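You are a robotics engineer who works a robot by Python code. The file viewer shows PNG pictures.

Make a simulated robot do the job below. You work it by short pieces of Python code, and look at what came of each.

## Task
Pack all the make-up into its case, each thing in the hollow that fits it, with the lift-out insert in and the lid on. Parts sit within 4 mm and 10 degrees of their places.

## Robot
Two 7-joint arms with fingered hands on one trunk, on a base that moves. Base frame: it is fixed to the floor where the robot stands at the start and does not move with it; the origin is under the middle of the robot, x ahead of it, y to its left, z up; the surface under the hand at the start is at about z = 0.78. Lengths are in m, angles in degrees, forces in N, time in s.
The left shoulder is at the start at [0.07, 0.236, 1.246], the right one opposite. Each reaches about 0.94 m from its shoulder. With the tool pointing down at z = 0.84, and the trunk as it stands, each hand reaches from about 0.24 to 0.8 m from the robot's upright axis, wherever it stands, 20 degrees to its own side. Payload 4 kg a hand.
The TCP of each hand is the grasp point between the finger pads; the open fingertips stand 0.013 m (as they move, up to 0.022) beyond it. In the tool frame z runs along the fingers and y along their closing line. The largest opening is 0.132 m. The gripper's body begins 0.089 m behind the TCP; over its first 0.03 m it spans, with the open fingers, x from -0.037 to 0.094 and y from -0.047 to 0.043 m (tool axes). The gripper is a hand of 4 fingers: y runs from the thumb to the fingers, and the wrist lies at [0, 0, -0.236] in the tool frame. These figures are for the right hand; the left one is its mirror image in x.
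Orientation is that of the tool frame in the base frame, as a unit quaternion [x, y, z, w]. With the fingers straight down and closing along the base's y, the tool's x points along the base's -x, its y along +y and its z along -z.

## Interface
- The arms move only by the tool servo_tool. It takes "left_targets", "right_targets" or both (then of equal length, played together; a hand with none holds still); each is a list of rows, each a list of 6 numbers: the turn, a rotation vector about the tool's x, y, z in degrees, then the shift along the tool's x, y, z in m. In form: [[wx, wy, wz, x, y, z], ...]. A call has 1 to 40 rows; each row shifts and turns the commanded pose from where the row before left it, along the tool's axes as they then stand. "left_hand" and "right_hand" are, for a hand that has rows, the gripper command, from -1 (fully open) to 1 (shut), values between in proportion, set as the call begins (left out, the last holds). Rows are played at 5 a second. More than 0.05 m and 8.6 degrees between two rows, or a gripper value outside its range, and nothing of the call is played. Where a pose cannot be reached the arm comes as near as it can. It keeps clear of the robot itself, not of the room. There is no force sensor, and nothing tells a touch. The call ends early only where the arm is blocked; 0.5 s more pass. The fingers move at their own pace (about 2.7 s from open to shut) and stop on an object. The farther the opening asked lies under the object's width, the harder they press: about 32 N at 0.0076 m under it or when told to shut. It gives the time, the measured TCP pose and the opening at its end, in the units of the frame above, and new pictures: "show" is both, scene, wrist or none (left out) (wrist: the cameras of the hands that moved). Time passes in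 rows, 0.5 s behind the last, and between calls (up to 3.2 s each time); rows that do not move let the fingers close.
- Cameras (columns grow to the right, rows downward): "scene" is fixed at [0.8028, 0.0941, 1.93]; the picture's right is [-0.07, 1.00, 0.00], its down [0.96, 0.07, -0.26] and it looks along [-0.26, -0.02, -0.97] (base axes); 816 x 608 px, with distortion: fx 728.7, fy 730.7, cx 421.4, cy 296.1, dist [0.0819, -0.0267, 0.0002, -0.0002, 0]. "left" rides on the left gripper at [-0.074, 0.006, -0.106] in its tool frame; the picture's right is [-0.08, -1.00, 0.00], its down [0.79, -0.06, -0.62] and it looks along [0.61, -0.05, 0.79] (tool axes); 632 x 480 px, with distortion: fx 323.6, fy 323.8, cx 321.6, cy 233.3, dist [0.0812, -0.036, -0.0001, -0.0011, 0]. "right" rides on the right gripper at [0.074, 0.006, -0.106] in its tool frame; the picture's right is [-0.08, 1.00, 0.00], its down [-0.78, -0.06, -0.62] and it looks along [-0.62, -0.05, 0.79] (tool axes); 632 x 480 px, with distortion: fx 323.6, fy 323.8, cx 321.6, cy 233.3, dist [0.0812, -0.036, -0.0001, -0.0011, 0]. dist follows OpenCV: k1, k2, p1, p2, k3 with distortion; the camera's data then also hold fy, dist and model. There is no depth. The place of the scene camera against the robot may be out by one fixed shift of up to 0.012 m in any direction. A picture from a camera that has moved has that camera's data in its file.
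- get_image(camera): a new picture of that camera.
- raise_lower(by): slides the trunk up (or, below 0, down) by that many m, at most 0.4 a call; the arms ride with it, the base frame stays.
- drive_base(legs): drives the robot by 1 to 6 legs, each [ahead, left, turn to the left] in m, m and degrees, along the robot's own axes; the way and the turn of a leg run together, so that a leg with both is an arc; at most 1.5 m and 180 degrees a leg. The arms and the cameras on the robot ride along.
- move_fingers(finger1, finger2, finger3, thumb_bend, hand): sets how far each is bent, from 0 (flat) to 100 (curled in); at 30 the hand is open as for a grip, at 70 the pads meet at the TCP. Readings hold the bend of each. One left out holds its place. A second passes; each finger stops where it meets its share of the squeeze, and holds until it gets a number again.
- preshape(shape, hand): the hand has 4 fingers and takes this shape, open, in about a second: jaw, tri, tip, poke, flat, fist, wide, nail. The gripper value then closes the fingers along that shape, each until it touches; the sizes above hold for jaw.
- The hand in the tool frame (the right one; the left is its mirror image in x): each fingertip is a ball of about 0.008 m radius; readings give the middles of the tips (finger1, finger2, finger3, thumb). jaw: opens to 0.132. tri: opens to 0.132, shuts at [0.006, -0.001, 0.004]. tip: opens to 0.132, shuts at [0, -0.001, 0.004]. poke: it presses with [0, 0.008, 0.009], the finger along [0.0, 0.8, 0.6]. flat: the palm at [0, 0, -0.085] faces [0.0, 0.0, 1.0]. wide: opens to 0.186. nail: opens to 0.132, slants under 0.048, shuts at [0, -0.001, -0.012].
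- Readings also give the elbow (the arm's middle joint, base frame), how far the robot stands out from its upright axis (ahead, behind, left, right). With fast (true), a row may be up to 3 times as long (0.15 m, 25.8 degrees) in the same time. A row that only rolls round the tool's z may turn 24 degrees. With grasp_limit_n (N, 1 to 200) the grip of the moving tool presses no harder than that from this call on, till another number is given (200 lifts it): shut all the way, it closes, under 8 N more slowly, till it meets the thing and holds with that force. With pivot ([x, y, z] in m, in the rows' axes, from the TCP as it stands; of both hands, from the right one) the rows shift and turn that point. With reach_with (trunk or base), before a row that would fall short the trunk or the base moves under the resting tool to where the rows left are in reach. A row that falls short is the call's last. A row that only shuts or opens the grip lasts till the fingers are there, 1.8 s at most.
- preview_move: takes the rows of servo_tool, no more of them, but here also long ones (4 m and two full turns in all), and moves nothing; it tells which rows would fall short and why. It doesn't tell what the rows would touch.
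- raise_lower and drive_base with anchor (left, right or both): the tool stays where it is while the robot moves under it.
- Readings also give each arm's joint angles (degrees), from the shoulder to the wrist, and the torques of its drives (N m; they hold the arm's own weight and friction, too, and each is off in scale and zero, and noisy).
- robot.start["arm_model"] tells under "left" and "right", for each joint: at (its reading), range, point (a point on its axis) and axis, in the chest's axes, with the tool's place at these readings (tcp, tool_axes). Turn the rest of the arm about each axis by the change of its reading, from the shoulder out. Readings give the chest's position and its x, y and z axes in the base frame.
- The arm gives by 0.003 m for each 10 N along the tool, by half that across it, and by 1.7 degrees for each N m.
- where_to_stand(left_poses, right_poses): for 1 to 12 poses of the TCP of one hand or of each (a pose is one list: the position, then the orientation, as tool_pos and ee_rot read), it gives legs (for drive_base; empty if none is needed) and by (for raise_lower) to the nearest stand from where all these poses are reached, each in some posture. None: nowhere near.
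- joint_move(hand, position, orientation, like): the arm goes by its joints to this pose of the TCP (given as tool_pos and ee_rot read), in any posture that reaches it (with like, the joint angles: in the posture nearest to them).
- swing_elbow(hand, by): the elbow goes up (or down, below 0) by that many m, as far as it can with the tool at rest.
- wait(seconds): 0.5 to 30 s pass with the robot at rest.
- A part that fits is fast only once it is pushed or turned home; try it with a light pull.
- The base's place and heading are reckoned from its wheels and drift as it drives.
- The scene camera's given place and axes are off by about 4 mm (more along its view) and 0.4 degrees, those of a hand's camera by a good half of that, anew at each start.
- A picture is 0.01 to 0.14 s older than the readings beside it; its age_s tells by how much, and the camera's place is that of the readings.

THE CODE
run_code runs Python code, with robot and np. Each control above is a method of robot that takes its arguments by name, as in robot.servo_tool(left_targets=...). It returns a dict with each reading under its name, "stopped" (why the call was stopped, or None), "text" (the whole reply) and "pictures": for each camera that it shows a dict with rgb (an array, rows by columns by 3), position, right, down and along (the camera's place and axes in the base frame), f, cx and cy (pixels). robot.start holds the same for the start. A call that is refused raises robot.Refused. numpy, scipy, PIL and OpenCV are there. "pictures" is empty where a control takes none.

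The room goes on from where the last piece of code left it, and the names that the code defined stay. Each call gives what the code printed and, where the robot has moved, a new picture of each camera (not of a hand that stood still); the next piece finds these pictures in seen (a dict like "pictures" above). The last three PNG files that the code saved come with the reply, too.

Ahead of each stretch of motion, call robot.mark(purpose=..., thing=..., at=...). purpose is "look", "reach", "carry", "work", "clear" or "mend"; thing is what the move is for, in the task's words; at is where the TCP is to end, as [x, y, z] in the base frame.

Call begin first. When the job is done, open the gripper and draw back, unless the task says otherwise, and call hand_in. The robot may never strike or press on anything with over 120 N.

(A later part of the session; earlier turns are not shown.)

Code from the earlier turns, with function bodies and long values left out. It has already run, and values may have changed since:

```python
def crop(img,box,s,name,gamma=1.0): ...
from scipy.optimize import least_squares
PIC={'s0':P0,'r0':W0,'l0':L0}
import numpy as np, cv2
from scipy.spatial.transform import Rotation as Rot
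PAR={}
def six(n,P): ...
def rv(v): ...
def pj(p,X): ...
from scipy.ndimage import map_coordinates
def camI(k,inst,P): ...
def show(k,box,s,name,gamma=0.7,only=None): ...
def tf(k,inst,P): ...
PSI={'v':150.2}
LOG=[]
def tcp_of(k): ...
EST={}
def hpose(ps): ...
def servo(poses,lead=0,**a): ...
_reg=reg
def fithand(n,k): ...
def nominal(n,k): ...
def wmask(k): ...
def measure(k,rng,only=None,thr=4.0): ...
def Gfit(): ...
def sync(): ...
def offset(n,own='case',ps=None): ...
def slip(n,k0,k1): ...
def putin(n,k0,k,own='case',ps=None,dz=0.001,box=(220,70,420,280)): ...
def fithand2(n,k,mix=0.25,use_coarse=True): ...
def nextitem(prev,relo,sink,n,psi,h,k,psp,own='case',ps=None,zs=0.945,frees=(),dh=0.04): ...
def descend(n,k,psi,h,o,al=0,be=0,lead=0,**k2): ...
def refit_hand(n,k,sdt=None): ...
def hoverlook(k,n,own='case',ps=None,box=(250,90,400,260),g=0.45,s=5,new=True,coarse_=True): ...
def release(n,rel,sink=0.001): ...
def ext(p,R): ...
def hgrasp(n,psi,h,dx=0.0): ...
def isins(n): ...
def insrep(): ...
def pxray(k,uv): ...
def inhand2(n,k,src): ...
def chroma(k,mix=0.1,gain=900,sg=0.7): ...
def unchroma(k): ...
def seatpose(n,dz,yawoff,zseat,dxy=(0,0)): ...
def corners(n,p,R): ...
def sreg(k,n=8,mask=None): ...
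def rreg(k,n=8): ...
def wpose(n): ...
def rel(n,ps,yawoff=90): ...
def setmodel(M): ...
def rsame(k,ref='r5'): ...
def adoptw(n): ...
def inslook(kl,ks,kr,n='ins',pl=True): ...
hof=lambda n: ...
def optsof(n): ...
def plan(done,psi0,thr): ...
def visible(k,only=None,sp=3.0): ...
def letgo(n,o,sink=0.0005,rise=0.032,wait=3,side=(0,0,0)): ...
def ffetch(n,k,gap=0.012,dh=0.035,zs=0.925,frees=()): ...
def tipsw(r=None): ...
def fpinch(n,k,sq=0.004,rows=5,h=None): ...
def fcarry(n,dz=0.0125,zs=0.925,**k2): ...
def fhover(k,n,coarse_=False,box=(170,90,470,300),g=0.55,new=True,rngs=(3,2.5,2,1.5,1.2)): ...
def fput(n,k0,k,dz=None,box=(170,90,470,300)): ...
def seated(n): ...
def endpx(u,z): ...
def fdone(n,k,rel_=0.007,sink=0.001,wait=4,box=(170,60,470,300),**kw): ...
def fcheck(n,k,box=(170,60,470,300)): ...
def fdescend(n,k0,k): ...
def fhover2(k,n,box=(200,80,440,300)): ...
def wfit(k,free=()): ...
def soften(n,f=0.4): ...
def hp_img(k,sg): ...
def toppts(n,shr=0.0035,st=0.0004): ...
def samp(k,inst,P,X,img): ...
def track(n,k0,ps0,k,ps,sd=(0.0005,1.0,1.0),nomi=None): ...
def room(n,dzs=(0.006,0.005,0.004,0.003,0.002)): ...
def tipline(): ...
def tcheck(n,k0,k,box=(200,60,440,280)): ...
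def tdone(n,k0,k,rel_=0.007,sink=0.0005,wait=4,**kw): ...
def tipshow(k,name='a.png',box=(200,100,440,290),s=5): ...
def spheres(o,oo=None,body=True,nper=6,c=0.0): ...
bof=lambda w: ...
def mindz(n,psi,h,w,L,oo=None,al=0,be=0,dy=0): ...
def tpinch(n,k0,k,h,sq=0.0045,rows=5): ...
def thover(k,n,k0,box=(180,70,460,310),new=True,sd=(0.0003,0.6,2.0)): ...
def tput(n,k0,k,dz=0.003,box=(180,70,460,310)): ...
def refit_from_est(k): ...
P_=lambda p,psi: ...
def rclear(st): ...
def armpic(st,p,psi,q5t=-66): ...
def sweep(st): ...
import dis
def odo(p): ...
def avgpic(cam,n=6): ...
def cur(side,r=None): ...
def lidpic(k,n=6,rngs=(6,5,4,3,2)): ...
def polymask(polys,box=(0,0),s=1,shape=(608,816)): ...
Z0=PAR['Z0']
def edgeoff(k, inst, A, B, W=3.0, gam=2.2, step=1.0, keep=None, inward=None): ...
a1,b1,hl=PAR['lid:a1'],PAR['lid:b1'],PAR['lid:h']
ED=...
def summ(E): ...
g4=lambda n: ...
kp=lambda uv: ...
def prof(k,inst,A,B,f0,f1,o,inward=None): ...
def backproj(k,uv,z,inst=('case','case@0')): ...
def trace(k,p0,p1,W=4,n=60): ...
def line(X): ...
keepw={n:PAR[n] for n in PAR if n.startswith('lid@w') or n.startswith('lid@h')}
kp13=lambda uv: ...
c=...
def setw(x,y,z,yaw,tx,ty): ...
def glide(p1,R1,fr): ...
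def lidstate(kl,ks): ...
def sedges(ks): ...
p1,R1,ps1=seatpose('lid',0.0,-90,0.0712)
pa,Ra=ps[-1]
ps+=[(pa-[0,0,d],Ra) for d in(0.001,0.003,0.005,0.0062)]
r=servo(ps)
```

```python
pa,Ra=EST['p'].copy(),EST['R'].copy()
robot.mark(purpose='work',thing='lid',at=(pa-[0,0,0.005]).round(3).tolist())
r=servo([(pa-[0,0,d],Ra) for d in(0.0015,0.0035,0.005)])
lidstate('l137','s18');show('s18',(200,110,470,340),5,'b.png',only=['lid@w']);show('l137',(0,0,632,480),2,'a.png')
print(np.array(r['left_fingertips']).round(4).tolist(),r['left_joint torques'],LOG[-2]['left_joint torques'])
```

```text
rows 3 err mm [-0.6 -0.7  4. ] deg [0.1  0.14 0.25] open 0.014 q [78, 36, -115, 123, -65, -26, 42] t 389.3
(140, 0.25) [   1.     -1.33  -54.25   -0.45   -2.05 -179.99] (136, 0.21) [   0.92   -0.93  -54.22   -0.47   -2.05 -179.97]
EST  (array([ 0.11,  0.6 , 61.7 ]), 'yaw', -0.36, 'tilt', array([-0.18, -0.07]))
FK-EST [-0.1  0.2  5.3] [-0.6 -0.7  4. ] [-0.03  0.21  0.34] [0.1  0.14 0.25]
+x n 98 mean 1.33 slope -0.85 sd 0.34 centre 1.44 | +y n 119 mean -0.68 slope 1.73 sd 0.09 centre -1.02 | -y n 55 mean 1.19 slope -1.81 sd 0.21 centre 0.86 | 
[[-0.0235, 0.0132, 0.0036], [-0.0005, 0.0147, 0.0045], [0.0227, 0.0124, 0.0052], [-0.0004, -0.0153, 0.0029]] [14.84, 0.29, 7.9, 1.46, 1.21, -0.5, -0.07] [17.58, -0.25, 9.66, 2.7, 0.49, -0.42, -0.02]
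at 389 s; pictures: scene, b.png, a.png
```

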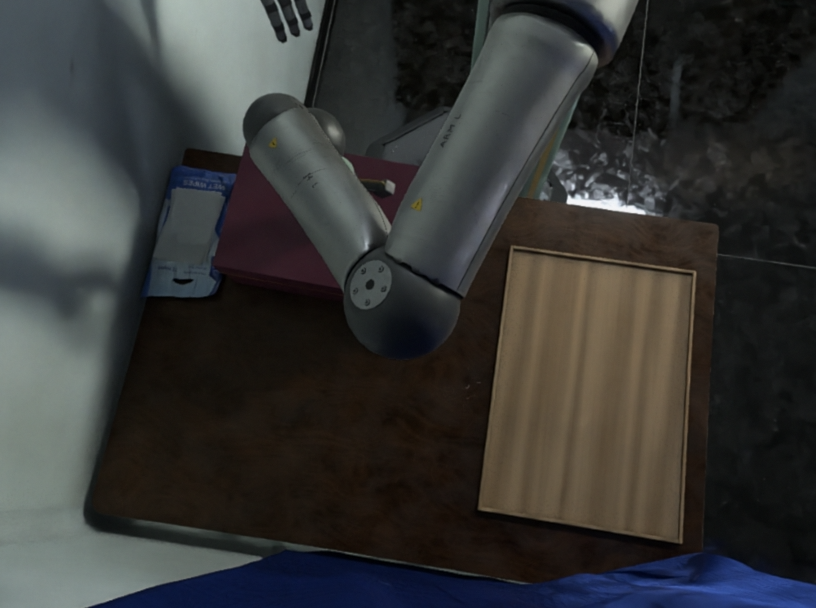

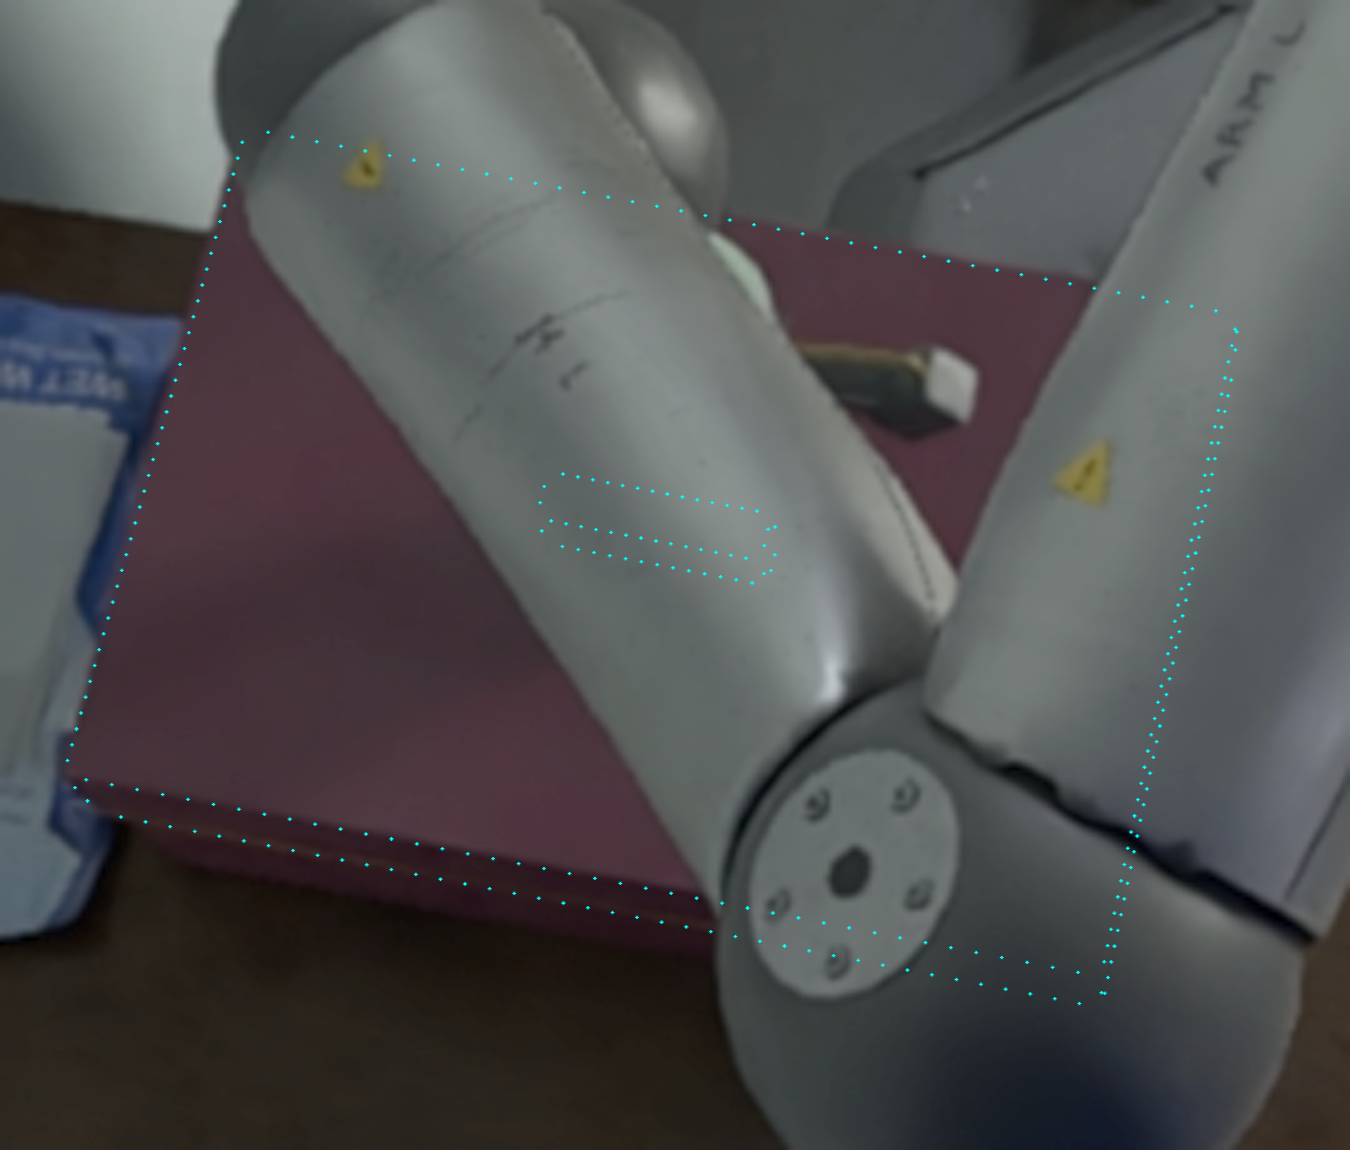

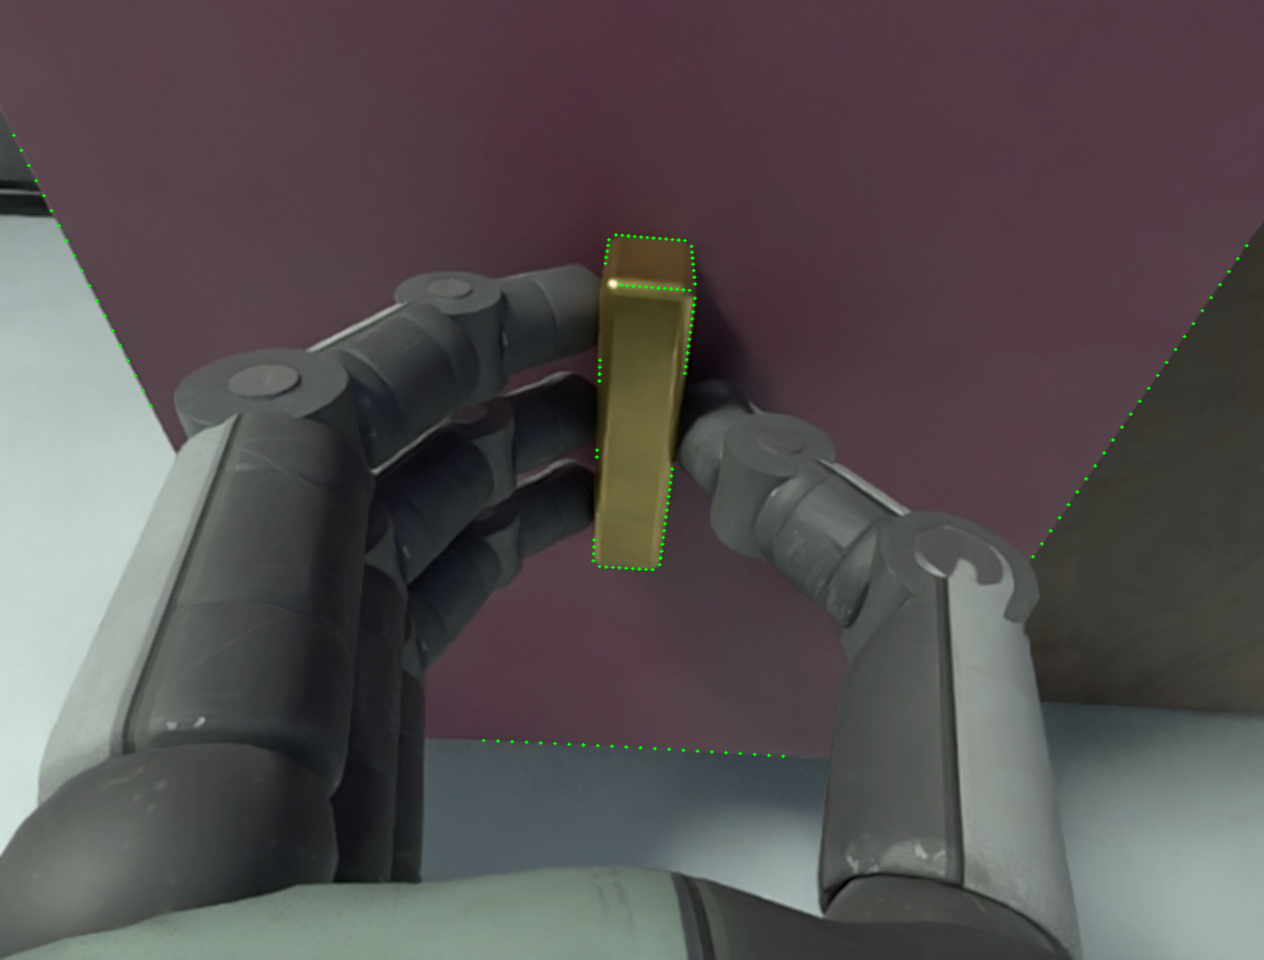

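```python
for kk in PIC:
    if kk[0]=='l' and 'tcp' in PIC[kk]:
        p,R=tcp_of(kk);ps_=(np.degrees(np.arctan2(R[1,0],R[0,0]))+180)%360
        if 45<ps_<125:print(kk,p.round(3),round(ps_),end=' | ')
```

```text
l4 [0.665 0.234 0.875] 83 | l5 [0.7   0.261 0.822] 86 | l6 [0.7   0.261 0.822] 86 | l7 [0.454 0.024 0.868] 86 | l8 [0.454 0.027 0.84 ] 85 | l9 [0.455 0.025 0.824] 85 | l10 [0.644 0.331 0.869] 87 | l11 [0.641 0.334 0.824] 87 | l12 [0.643 0.333 0.824] 87 | l21 [0.438 0.304 0.882] 55 | l22 [0.438 0.304 0.882] 55 | l23 [0.44  0.306 0.843] 55 | l24 [0.439 0.306 0.843] 55 | l25 [0.439 0.306 0.843] 55 | l26 [ 0.452 -0.138  0.86 ] 85 | l27 [ 0.452 -0.141  0.859] 85 | l28 [ 0.454 -0.14   0.844] 85 | l32 [ 0.455 -0.085  0.857] 82 | l33 [ 0.458 -0.084  0.856] 83 | l34 [ 0.458 -0.087  0.842] 83 | l35 [0.454 0.471 0.878] 100 | l36 [0.454 0.469 0.839] 100 | l37 [0.454 0.469 0.839] 100 | l38 [ 0.466 -0.032  0.859] 80 | l39 [ 0.465 -0.032  0.855] 75 | l40 [ 0.464 -0.032  0.842] 77 | l41 [0.802 0.403 0.882] 53 | l42 [0.802 0.405 0.842] 105 | l43 [0.801 0.402 0.842] 105 | l44 [ 0.444 -0.195  0.863] 74 | l45 [ 0.445 -0.196  0.858] 72 | l46 [ 0.446 -0.196  0.844] 71 | l47 [0.786 0.323 0.884] 80 | l48 [0.785 0.32  0.843] 82 | l49 [0.784 0.321 0.842] 82 | l53 [0.663 0.426 0.882] 97 | l54 [0.662 0.429 0.843] 97 | l55 [0.662 0.427 0.842] 97 | l56 [ 0.376 -0.022  0.861] 83 | l57 [ 0.378 -0.019  0.859] 85 | l58 [ 0.378 -0.02   0.845] 85 | l59 [0.804 0.356 0.882] 67 | l60 [0.804 0.357 0.841] 66 | l61 [0.804 0.357 0.841] 66 | l68 [ 0.415 -0.079  0.92 ] 82 | l69 [ 0.415 -0.081  0.884] 82 | l70 [ 0.413 -0.079  0.882] 83 | l71 [ 0.413 -0.08   0.876] 83 | l72 [ 0.414 -0.079  0.906] 83 | l73 [0.569 0.347 0.84 ] 51 | l74 [0.568 0.347 0.804] 51 | l75 [0.569 0.348 0.804] 51 | l82 [ 0.476 -0.087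  0.878] 82 | l83 [ 0.476 -0.087  0.871] 82 | l84 [ 0.476 -0.088  0.903] 82 | l85 [0.724 0.412 0.841] 79 | l86 [0.725 0.412 0.807] 78 | l87 [0.725 0.412 0.807] 78 | l88 [0.421 0.006 0.883] 83 | l89 [0.421 0.006 0.873] 83 | l90 [0.419 0.006 0.903] 83 | l91 [0.59  0.246 0.841] 103 | l92 [0.589 0.245 0.804] 103 | l93 [0.589 0.247 0.804] 103 | l101 [ 0.351 -0.17   0.878] 83 | l102 [ 0.351 -0.168  0.878] 83 | l103 [ 0.349 -0.169  0.875] 83 | l104 [ 0.35  -0.169  0.875] 83 | l105 [ 0.35  -0.169  0.873] 83 | l106 [ 0.351 -0.169  0.903] 83 | l107 [0.494 0.242 0.839] 105 | l108 [0.493 0.243 0.805] 103 | l109 [0.494 0.242 0.805] 103 | l120 [0.59  0.441 0.838] 119 | l121 [0.589 0.443 0.804] 119 | l122 [0.591 0.442 0.804] 119 | l133 [ 0.415 -0.079  0.916] 83 | l134 [ 0.415 -0.079  0.916] 83 | l135 [ 0.414 -0.078  0.912] 82 | l136 [ 0.411 -0.079  0.908] 83 | l137 [ 0.413 -0.078  0.905] 83 |
at 389 s; pictures: none, as the robot has not moved
```

```python
print(tcp_of('l72')[0],hpose('l72'),PIC['l72']['inst'])
crop(PIC['l72']['rgb'],(0,0,632,480),2,'a.png',0.5);crop(PIC['l137']['rgb'],(0,0,632,480),2,'b.png',0.5)
```

```text
[ 0.41366495 -0.07876912  0.9056802 ] [ 0.28 -1.78 -0.63 -0.02 -0.04  0.04] [('powder', 'powder@t'), ('oval', 'oval@t'), ('hair', 'hair@t'), ('eye', 'eye@t'), ('orange', 'orange@t'), ('gloss', 'gloss@t'), ('masc', 'masc@t'), ('bindi', 'bindi@t'), ('tray', 'tray@0'), ('case', 'case@0'), ('lid', 'lid@0'), ('ins', 'ins@c')]
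at 389 s; pictures: a.png, b.png
```

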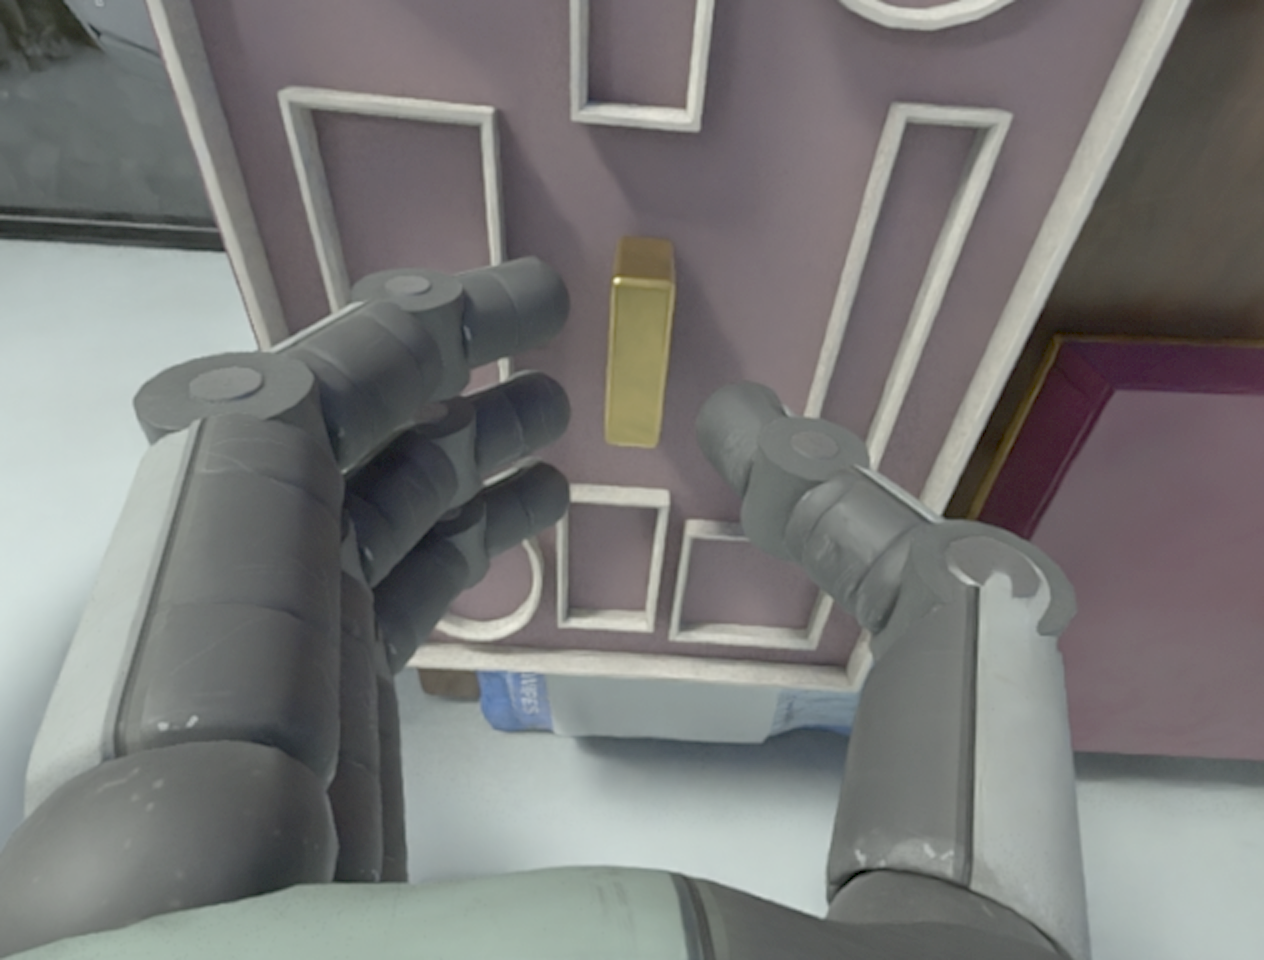

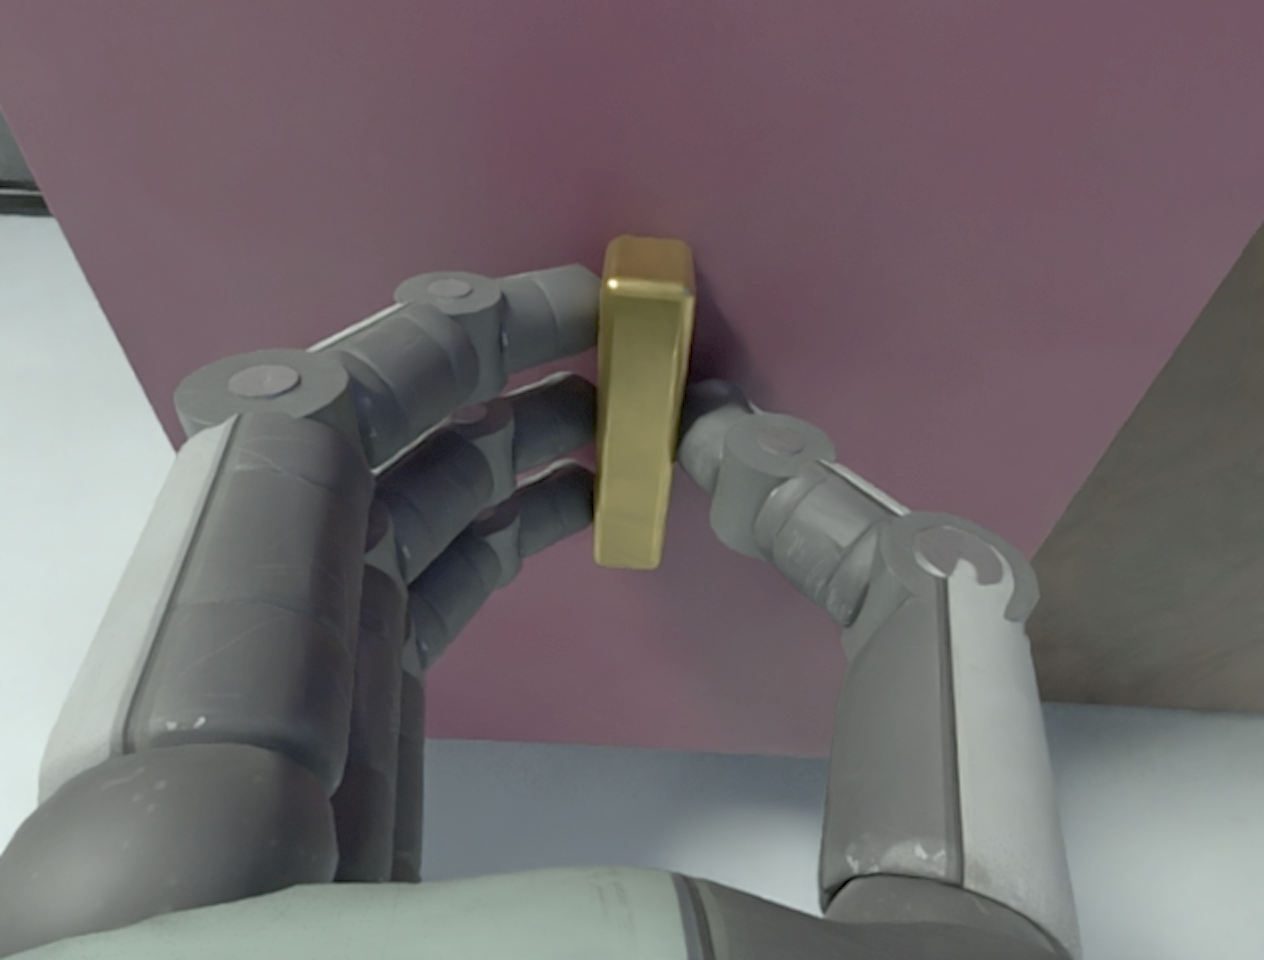

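```python
def traceL(k,p0,p1,W=4,n=30,F=None):
    img=cv2.GaussianBlur(PIC[k]['rgbf'],(0,0),0.6);p0=np.array(p0,float);p1=np.array(p1,float);d=(p1-p0)/np.linalg.norm(p1-p0);nr=np.array([d[1],-d[0]]);o=np.arange(-W,W+.01,0.05);out=[]
    F=img.mean(-1)
    for f in np.linspace(0,1,n):
        c=p0+(p1-p0)*f;q=c+nr*o[:,None,None]+d*np.arange(-1,2)[None,:,None]
        pr=map_coordinates(F,[q[...,1],q[...,0]],order=3).mean(1);g=np.abs(np.gradient(pr));out.append(c+nr*o[g.argmax()])
    return np.array(out)
sk72=traceL('l72',(3,119.3),(106,125.8),W=3);X72=backproj('l72',sk72,0.07);print('skirt l72',line(X72));csk=np.polyfit(X72[:,0],X72[:,1],1)
te72=traceL('l72',(216,348.5),(237,350),W=3,n=12);T72=backproj('l72',te72,Z0);print(T72[[0,-1]],'y(.7) by -5.3deg',np.mean(T72[:,1]-np.tan(np.radians(-5.3))*(T72[:,0]-0.7)))
for kk in('l134','l135','l136','l137'):
    y0={'l134':113,'l135':112,'l136':107.5,'l137':107}[kk];sk=traceL(kk,(3,y0),(24,y0+1.2),W=3,n=15);X=backproj(kk,sk,0.07)
    y1={'l134':354.5,'l135':348,'l136':350.5,'l137':351}[kk];te=traceL(kk,(528,y1),(626,y1+6.3),W=3,n=50);T=backproj(kk,te,Z0)
    PIC[kk]['sk'],PIC[kk]['te']=sk,te
    print(kk,'skirt dy mm',(1e3*np.mean(X[:,1]-np.polyval(csk,X[:,0]))).round(1),'table',line(T))
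crop(PIC['l72']['rgb'],(480,150,632,290),8,'a.png',0.45);crop(PIC['l72']['rgb'],(195,320,265,375),12,'b.png',0.5)
```

```text
skirt l72 x -0.513..-0.232 angle -5.43 y(.7) -0.4042 sd 0.39
[[ 0.27186272 -0.350992  ]
 [ 0.2955194  -0.35934327]] y(.7) by -5.3deg -0.39605965692544376
l134 skirt dy mm -0.6 table x 0.649..0.765 angle -5.15 y(.7) -0.3904 sd 0.42
l135 skirt dy mm -0.9 table x 0.651..0.771 angle -6.01 y(.7) -0.3917 sd 0.69
l136 skirt dy mm -5.5 table x 0.651..0.773 angle -7.28 y(.7) -0.3952 sd 0.93
l137 skirt dy mm -0.1 table x 0.651..0.772 angle -7.35 y(.7) -0.3924 sd 0.76
at 389 s; pictures: a.png, b.png
```

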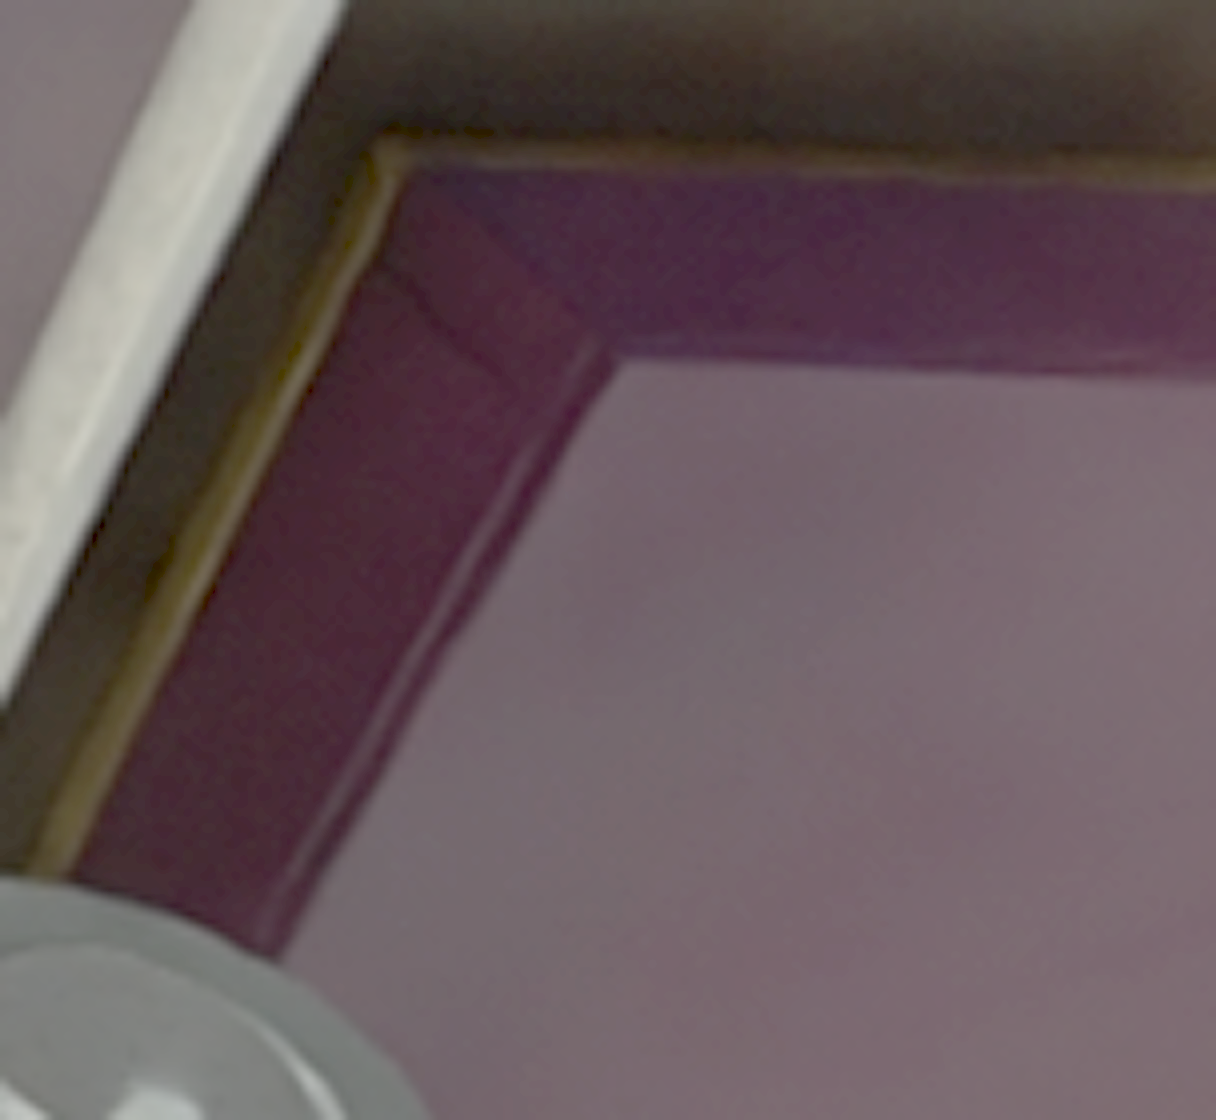

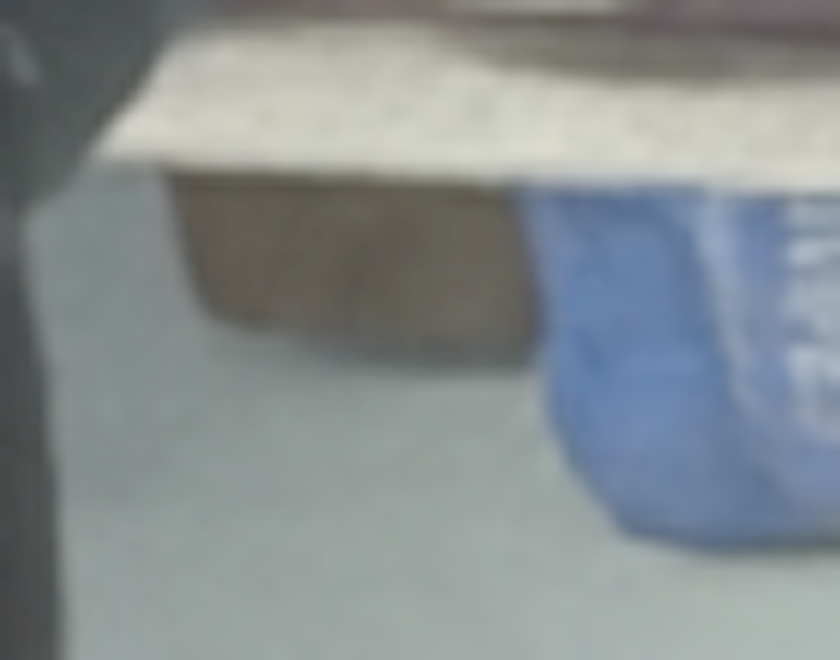

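```python
t0,Rl0=tf(None,('lid','lid@0'),PAR);cam=camI('l72',('lid','lid@0'),PAR)
for nm,u in dict(corner_lo=(412,178),corner_hi=(600,345),seam_lo=(378,265),seam_hi=(510,387),top=(620,358),plate=(592,342),trim_top=(405,172),trim_bot=(375,145)).items():
    uv=(np.array(u)+0.5)/8-0.5+[480,150]
    s=least_squares(lambda x:pj(cam,np.array([t0+Rl0@[-a1,x[0],x[1]]]))[0]-uv,[0.1,0.02],x_scale=0.01);print(nm,'y,z mm',(s.x*1e3).round(1))
te72=trace('l72',(217,347.3),(234,348.6),W=3,n=12);T72=backproj('l72',te72,Z0);print(te72[[0,-1]],'y(.7) by -5.3deg',(T72[:,1]-np.tan(np.radians(-5.3))*(T72[:,0]-0.7)).round(4))
for kk in('l134','l135','l136','l137'):
    y1={'l134':354.5,'l135':348,'l136':350.5,'l137':351}[kk];te=trace(kk,(528,y1),(626,y1+6.3),W=3,n=50);PIC[kk]['te']=te;print(kk,line(backproj(kk,te,Z0)))
```

```text
corner_lo y,z mm [106.    4.6]
corner_hi y,z mm [106.4  35.6]
seam_lo y,z mm [97.6  5.7]
seam_hi y,z mm [98.2 28.8]
top y,z mm [106.7  38.2]
plate y,z mm [106.1  34.6]
trim_top y,z mm [105.9   3.3]
trim_bot y,z mm [105.9  -2.4]
Traceback (most recent call last):
  File "code222", line 5, in <module>
    te72=trace('l72',(217,347.3),(234,348.6),W=3,n=12);T72=backproj('l72',te72,Z0);print(te72[[0,-1]],'y(.7) by -5.3deg',(T72[:,1]-np.tan(np.radians(-5.3))*(T72[:,0]-0.7)).round(4))
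                                                           ~~~~~~~~^^^^^^^^^^^^^^^
  File "code211", line 2, in backproj
    cam=camI(k,inst,PAR);out=[]
TypeError: 'dict' object is not callable
at 389 s; pictures: none, as the robot has not moved
```

```python
import gc,types
camd=cam
c_=[f for f in gc.get_objects() if isinstance(f,types.FunctionType) and f.__name__=='cam'];print(c_)
def bc(f):
    return ' '.join((i.argrepr if i.argrepr else i.opname.lower()[:6]) for i in dis.get_instructions(f) if i.opname not in('PUSH_NULL','CACHE','RESUME'))
print(bc(camI));print(bc(pj));print(bc(tcp_of));print(bc(_reg));print({k:(v if np.size(v)<12 else np.shape(v)) for k,v in camd.items()})
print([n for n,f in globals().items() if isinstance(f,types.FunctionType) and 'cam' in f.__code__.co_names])
```

```text
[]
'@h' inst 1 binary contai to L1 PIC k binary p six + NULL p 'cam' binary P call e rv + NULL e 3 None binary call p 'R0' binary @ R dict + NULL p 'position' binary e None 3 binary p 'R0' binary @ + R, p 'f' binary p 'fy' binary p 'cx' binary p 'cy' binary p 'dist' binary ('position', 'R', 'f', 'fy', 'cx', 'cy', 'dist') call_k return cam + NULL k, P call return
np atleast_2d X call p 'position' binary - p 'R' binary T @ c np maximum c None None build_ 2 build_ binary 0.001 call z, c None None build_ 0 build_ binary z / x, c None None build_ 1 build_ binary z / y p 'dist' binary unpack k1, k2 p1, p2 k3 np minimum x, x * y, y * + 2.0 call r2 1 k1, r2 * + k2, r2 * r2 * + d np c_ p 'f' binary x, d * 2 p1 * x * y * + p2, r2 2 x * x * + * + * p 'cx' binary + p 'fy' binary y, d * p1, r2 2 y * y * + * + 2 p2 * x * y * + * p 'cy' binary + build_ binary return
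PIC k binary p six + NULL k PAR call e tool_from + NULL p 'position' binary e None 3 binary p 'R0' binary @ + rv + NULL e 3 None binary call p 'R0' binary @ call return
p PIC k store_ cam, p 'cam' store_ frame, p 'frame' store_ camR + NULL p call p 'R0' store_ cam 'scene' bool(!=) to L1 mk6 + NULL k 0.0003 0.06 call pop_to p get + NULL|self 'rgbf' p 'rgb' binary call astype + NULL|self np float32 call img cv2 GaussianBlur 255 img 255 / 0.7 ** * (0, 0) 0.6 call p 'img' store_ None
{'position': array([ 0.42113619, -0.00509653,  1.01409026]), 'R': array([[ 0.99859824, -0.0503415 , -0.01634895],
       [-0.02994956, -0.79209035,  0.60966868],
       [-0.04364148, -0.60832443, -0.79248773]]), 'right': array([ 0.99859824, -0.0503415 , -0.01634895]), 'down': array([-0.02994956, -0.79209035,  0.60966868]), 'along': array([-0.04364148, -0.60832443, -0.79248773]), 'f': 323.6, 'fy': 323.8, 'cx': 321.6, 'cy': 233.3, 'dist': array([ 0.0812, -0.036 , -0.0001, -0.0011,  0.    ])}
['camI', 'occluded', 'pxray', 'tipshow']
at 389 s; pictures: none, as the robot has not moved
```

```python
print([n for n in PAR if n.split('.')[0] in('left','right','C','F','scene','A','B')],{PIC[k_]['frame'] for k_ in PIC},PIC['s18']['frame'])
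def cam(k,P):
    p=PIC[k];e=six(p['cam'],P)
    if p['cam']!='scene':e=e+six(k,P)
    R=rv(e[3:])@p['R0']
    return dict(position=p['position']+e[:3]@p['R0'],R=R,right=R[0],down=R[1],along=R[2],f=p['f'],fy=p['fy'],cx=p['cx'],cy=p['cy'],dist=p['dist'])
c=cam('l72',PAR);print((c['position']-camd['position'])*1e3,Rot.from_matrix(c['R']@camd['R'].T).as_rotvec(degrees=True));sedges('s18')
```

```text
Traceback (most recent call last):
  File "code224", line 1, in <module>
    print([n for n in PAR if n.split('.')[0] in('left','right','C','F','scene','A','B')],{PIC[k_]['frame'] for k_ in PIC},PIC['s18']['frame'])
                                                                                          ~~~~~~~^^^^^^^^^
KeyError: 'frame'
at 389 s; pictures: none, as the robot has not moved
```

```python
print({n:round(PAR[n],5) for n in PAR if n.split('.')[0] in('left','right','C','F','scene','A','B')},{PIC[k_].get('frame') for k_ in PIC},PIC['s18'].get('frame'))
def cam(k,P):
    p=PIC[k];e=six(p['cam'],P)
    if p['cam']!='scene':e=e+six(k,P)
    R=rv(e[3:])@p['R0']
    return dict(position=p['position']+e[:3]@p['R0'],R=R,right=R[0],down=R[1],along=R[2],f=p['f'],fy=p['fy'],cx=p['cx'],cy=p['cy'],dist=p['dist'])
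c=cam('l72',PAR);print((c['position']-camd['position'])*1e3,Rot.from_matrix(c['R']@camd['R'].T).as_rotvec(degrees=True));sedges('s18')
```

```text
{'scene.x': np.float64(-0.01009), 'scene.y': np.float64(-0.00452), 'scene.z': np.float64(0.00201), 'scene.a': np.float64(0.31938), 'scene.b': np.float64(-0.03846), 'scene.c': np.float64(-0.50693), 'left.x': np.float64(0.00293), 'left.y': np.float64(0.00052), 'left.z': np.float64(-0.00176), 'left.a': np.float64(-0.09906), 'left.b': np.float64(0.4083), 'left.c': np.float64(0.07102), 'right.x': np.float64(0.00172), 'right.y': np.float64(0.00281), 'right.z': np.float64(-0.00027), 'right.a': np.float64(-0.02442), 'right.b': np.float64(-0.07258), 'right.c': np.float64(-0.12583), 'A.x': np.float64(-0.00063), 'A.y': np.float64(-0.00018), 'A.c': np.float64(-0.10612), 'B.x': np.float64(0.00081), 'B.y': np.float64(-0.0003), 'B.c': np.float64(-0.1242)} {None, 'A', 'B', 'C'} C
[0. 0. 0.] [0. 0. 0.]
+x n 98 mean 1.33 slope -0.85 sd 0.34 centre 1.44 | +y n 119 mean -0.68 slope 1.73 sd 0.09 centre -1.02 | -y n 55 mean 1.19 slope -1.81 sd 0.21 centre 0.86 |
at 389 s; pictures: none, as the robot has not moved
```

```python
te72=trace('l72',(217,347.3),(234,348.6),W=3,n=12);T72=backproj('l72',te72,Z0);print(te72[[0,-1]],'y(.7) by -5.3deg',(T72[:,1]-np.tan(np.radians(-5.3))*(T72[:,0]-0.7)).round(4))
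for kk in('l134','l135','l136','l137'):
    y1={'l134':354.5,'l135':348,'l136':350.5,'l137':351}[kk];te=trace(kk,(528,y1),(626,y1+6.3),W=3,n=50);PIC[kk]['te']=te;print(kk,line(backproj(kk,te,Z0)),PIC[kk]['tcp'][0].round(4))
```

```text
[[217.02287439 347.00087333]
 [234.04574878 348.00174667]] y(.7) by -5.3deg [-0.3899 -0.3903 -0.3905 -0.3906 -0.3906 -0.3908 -0.3911 -0.3913 -0.3915 -0.3914 -0.3912 -0.3911]
l134 x 0.649..0.764 angle -5.07 y(.7) -0.3899 sd 0.25 [ 0.4147 -0.0788  0.9165]
l135 x 0.651..0.769 angle -5.16 y(.7) -0.3912 sd 0.40 [ 0.4137 -0.0782  0.9116]
l136 x 0.651..0.769 angle -5.19 y(.7) -0.3939 sd 0.29 [ 0.4113 -0.079   0.9077]
l137 x 0.651..0.768 angle -5.31 y(.7) -0.3912 sd 0.17 [ 0.4134 -0.078   0.9053]
at 389 s; pictures: none, as the robot has not moved
```

```python
pa,Ra=EST['p'].copy(),EST['R'].copy()
robot.mark(purpose='work',thing='lid',at=(pa-[0,0,0.006]).round(3).tolist())
r=servo([(pa-[0,0,d],Ra) for d in(0.003,0.006)])
lidstate('l138','s19');print(r['left_joint torques'])
```

```text
rows 2 err mm [-1.4 -0.9  7.2] deg [-0.06  0.15  0.42] open 0.0148 q [78, 36, -115, 122, -65, -26, 42] t 390.1
Traceback (most recent call last):
  File "code216", line 6, in lidstate
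    lidpic(kl,n=10,rngs=(5,4,3,2));wpose('lid');print('EST ',rel('lid','lid@w',-90))
    ~~~~~~^^^^^^^^^^^^^^^^^^^^^^^^
  File "code197", line 10, in lidpic
    chroma(k);a=fit([k],lambda m:m.startswith('lid@h'),rngs=rngs)[1:];h=hpose('lid@h');unchroma(k)
                ~~~^^^^^^^^^^^^^^^^^^^^^^^^^^^^^^^^^^^^^^^^^^^^^^
  File "code68", line 13, in measure
    for inst,part,s,X,uv,nr in visible(k,only):
                               ~~~~~~~^^^^^^^^
  File "code121", line 4, in visible
    def visible(k,only=None,sp=3.0):return [v for v in _vis(k,only,sp) if v[1][0]!='plate']
                                                       ~~~~^^^^^^^^^^^
TypeError: cam() missing 1 required positional argument: 'P'
at 390 s; pictures: scene
```

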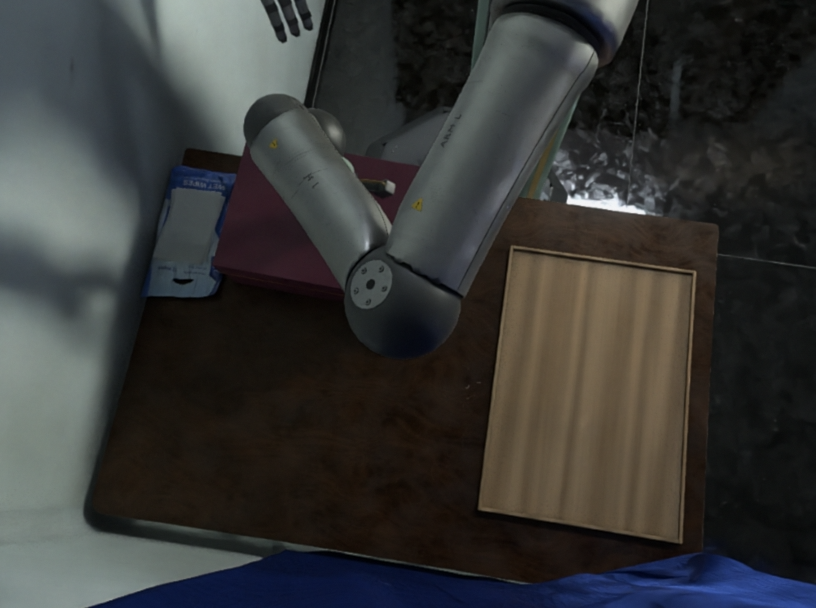

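```python
cam.__defaults__=(PAR,)
lidstate('l138','s19');print(r['left_joint torques'])
# same fixed reference pose for all scene pictures
setw(0.4,0.1,66.7,0.1,0,0)
for kk in('s17','s18','s19'):print(kk,end=' ');sedges(kk)
show('l138',(0,0,632,480),2,'a.png')
```

```text
(141, 0.31) [   1.08   -1.37  -52.56   -0.34   -2.2  -179.95] (143, 0.21) [   1.14   -0.99  -52.52   -0.39   -2.22 -179.9 ]
EST  (array([ 0.17,  0.87, 57.38]), 'yaw', -0.3, 'tilt', array([-0.1 , -0.24]))
FK-EST [-0.3 -0.8  9.5] [-1.4 -0.9  7.2] [-0.15  0.    0.54] [-0.06  0.15  0.42]
+x n 99 mean 2.47 slope -0.62 sd 0.31 centre 2.58 | +y n 118 mean -1.54 slope 1.36 sd 0.09 centre -1.81 | 
[11.96, -1.03, 5.63, 1.35, 1.38, -0.23, -0.02]
s17 +x n 100 mean 0.02 slope 0.54 sd 0.42 centre 0.01 | +y n 119 mean -0.53 slope 0.14 sd 0.08 centre -0.54 | -y n 76 mean -0.32 slope 0.11 sd 0.21 centre -0.22 | 
s18 +x n 100 mean 0.03 slope 0.59 sd 0.42 centre 0.00 | +y n 119 mean -0.53 slope 0.17 sd 0.09 centre -0.55 | -y n 76 mean -0.26 slope 0.12 sd 0.19 centre -0.21 | 
s19 +x n 100 mean 0.04 slope 0.55 sd 0.41 centre 0.01 | +y n 119 mean -0.52 slope 0.22 sd 0.09 centre -0.55 | -y n 76 mean -0.32 slope -0.16 sd 0.20 centre -0.26 |
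at 390 s; pictures: a.png
```

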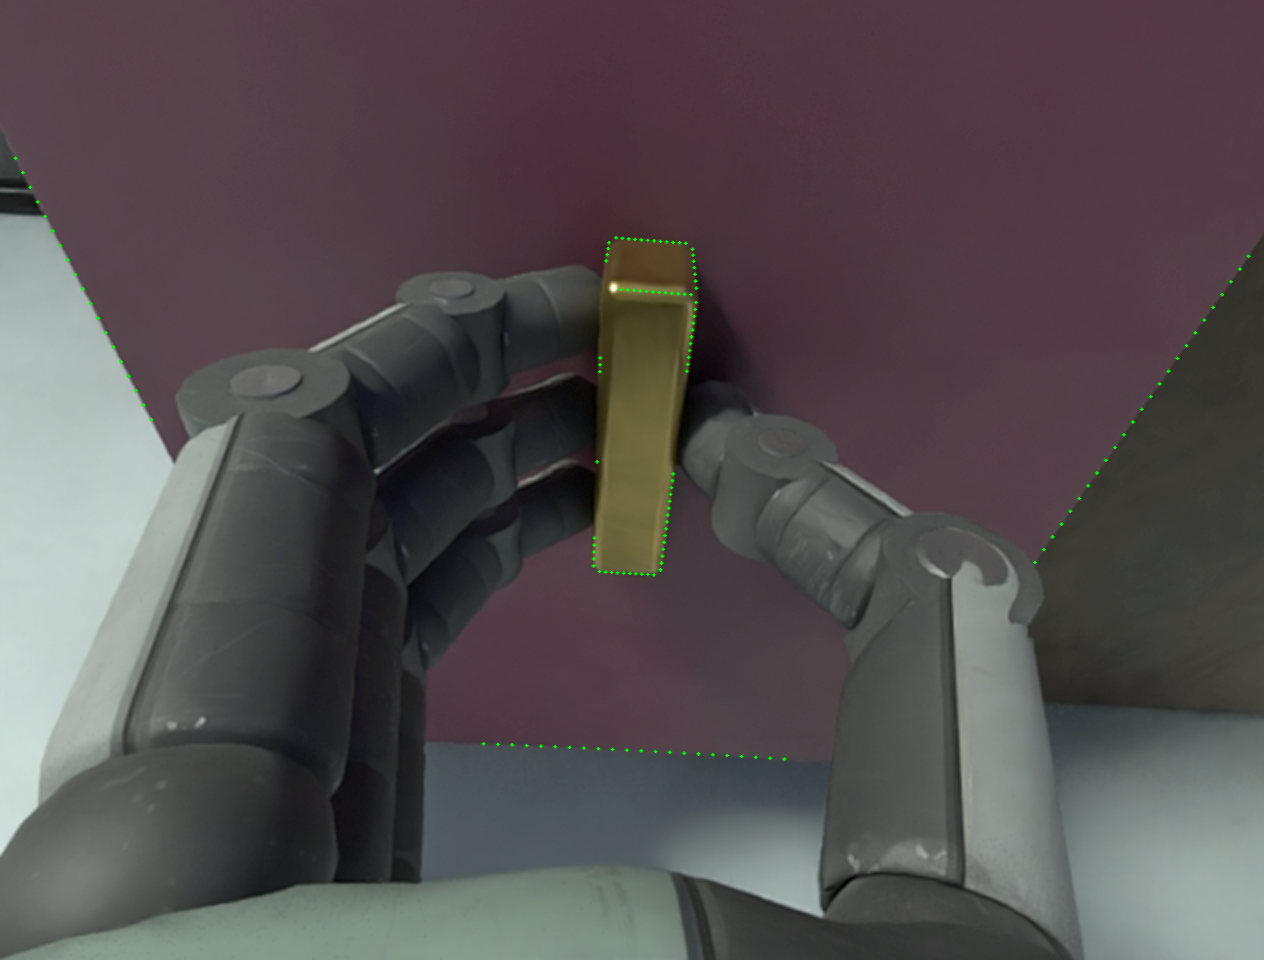

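```python
pa,Ra=EST['p'].copy(),EST['R'].copy()
robot.mark(purpose='work',thing='lid',at=(pa+[0,0,0.0145]).round(3).tolist())
r=servo([(pa+[0,0,d],Ra) for d in(0.005,0.0105,0.0145)])
lidstate('l139','s20');print(r['left_joint torques'])
setw(0.4,0.1,66.7,0.1,0,0);sedges('s20')
```

```text
rows 3 err mm [-2.4  0.2  1. ] deg [0.18 0.21 0.25] open 0.014 q [79, 36, -115, 124, -66, -26, 43] t 391.2
(139, 0.33) [   0.79   -1.75  -54.05   -0.92   -2.06 -179.94] (142, 0.23) [   0.83   -1.4   -54.07   -0.98   -2.05 -179.9 ]
EST  (array([ 0.58,  0.51, 70.34]), 'yaw', -0.28, 'tilt', array([-0.69, -0.07]))
FK-EST [-1.4  0.4 -1.5] [-2.4  0.2  1. ] [-0.09  0.15  0.52] [0.18 0.21 0.25]
+x n 99 mean 0.27 slope -0.72 sd 0.41 centre 0.23 | +y n 119 mean -0.23 slope 1.22 sd 0.15 centre -0.51 | -y n 76 mean 0.31 slope -2.42 sd 0.16 centre -0.11 | 
[17.36, 0.27, 8.88, 2.84, 0.07, -0.08, 0.02]
+x n 100 mean 0.79 slope 0.83 sd 0.36 centre 0.80 | +y n 119 mean -1.51 slope -0.01 sd 0.15 centre -1.51 | -y n 76 mean 0.91 slope -1.25 sd 0.16 centre 0.70 |
at 391 s; pictures: scene, left
```

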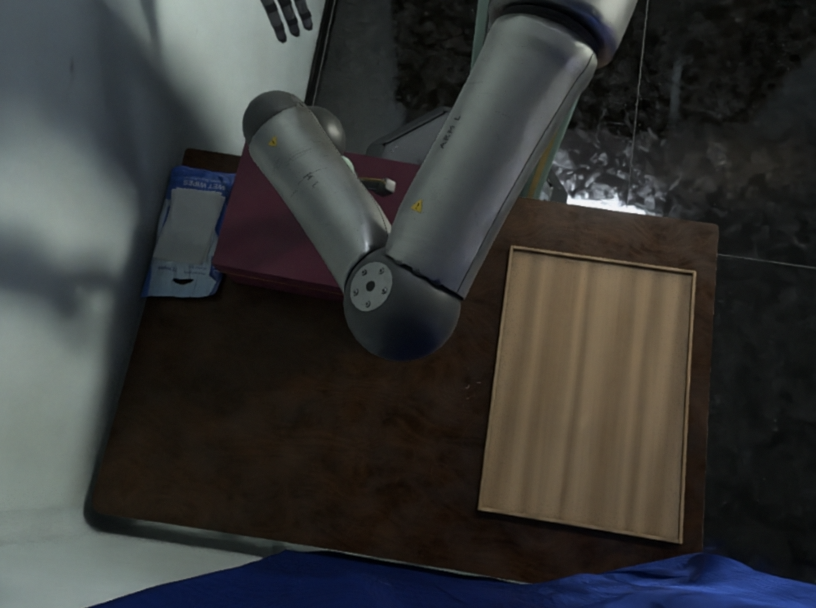

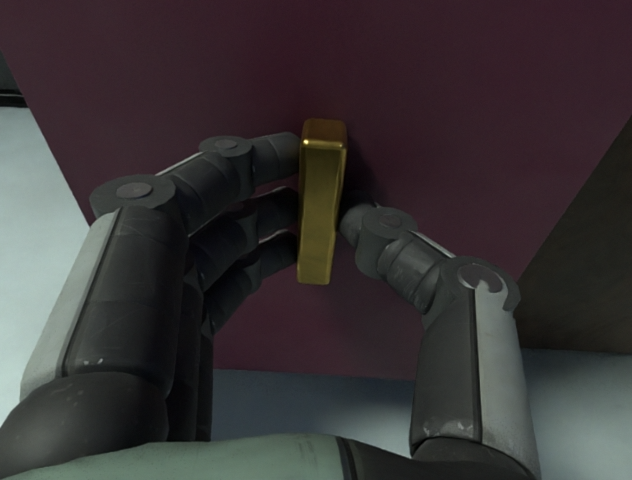

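```python
pa,Ra=EST['p'].copy(),EST['R'].copy()
robot.mark(purpose='work',thing='lid',at=(pa-[0,0,0.018]).round(3).tolist())
r=servo([(pa+[0,0,d],Ra) for d in(0.004,0.006,0.003,-0.002,-0.007,-0.013,-0.018)])
lidstate('l140','s21');print(r['left_joint torques'])
setw(0.4,0.1,66.7,0.1,0,0);sedges('s21')
```

```text
rows 7 err mm [-0.7 -0.5 11.5] deg [ 0.09 -0.02  0.33] open 0.0154 q [78, 35, -116, 122, -65, -26, 42] t 393.1
(140, 0.27) [   1.09   -1.4   -52.32   -0.22   -2.06 -180.1 ] (145, 0.26) [   1.17   -1.03  -52.28   -0.25   -2.09 -180.07]
EST  (array([ 0.22,  0.92, 54.12]), 'yaw', -0.47, 'tilt', array([ 0.04, -0.11]))
FK-EST [-1.1  0.8 12. ] [-0.7 -0.5 11.5] [ 0.02 -0.    0.33] [ 0.09 -0.02  0.33]
+x n 98 mean 3.00 slope -0.44 sd 0.22 centre 3.06 | +y n 119 mean -2.46 slope 1.19 sd 0.10 centre -2.64 | 
[9.58, -0.84, 3.62, 0.2, 1.39, -0.24, -0.01]
+x n 100 mean -0.14 slope 0.98 sd 0.43 centre -0.20 | +y n 119 mean -0.83 slope -0.70 sd 0.10 centre -0.74 | -y n 75 mean -0.14 slope 0.15 sd 0.18 centre -0.10 |
at 393 s; pictures: scene, left
```

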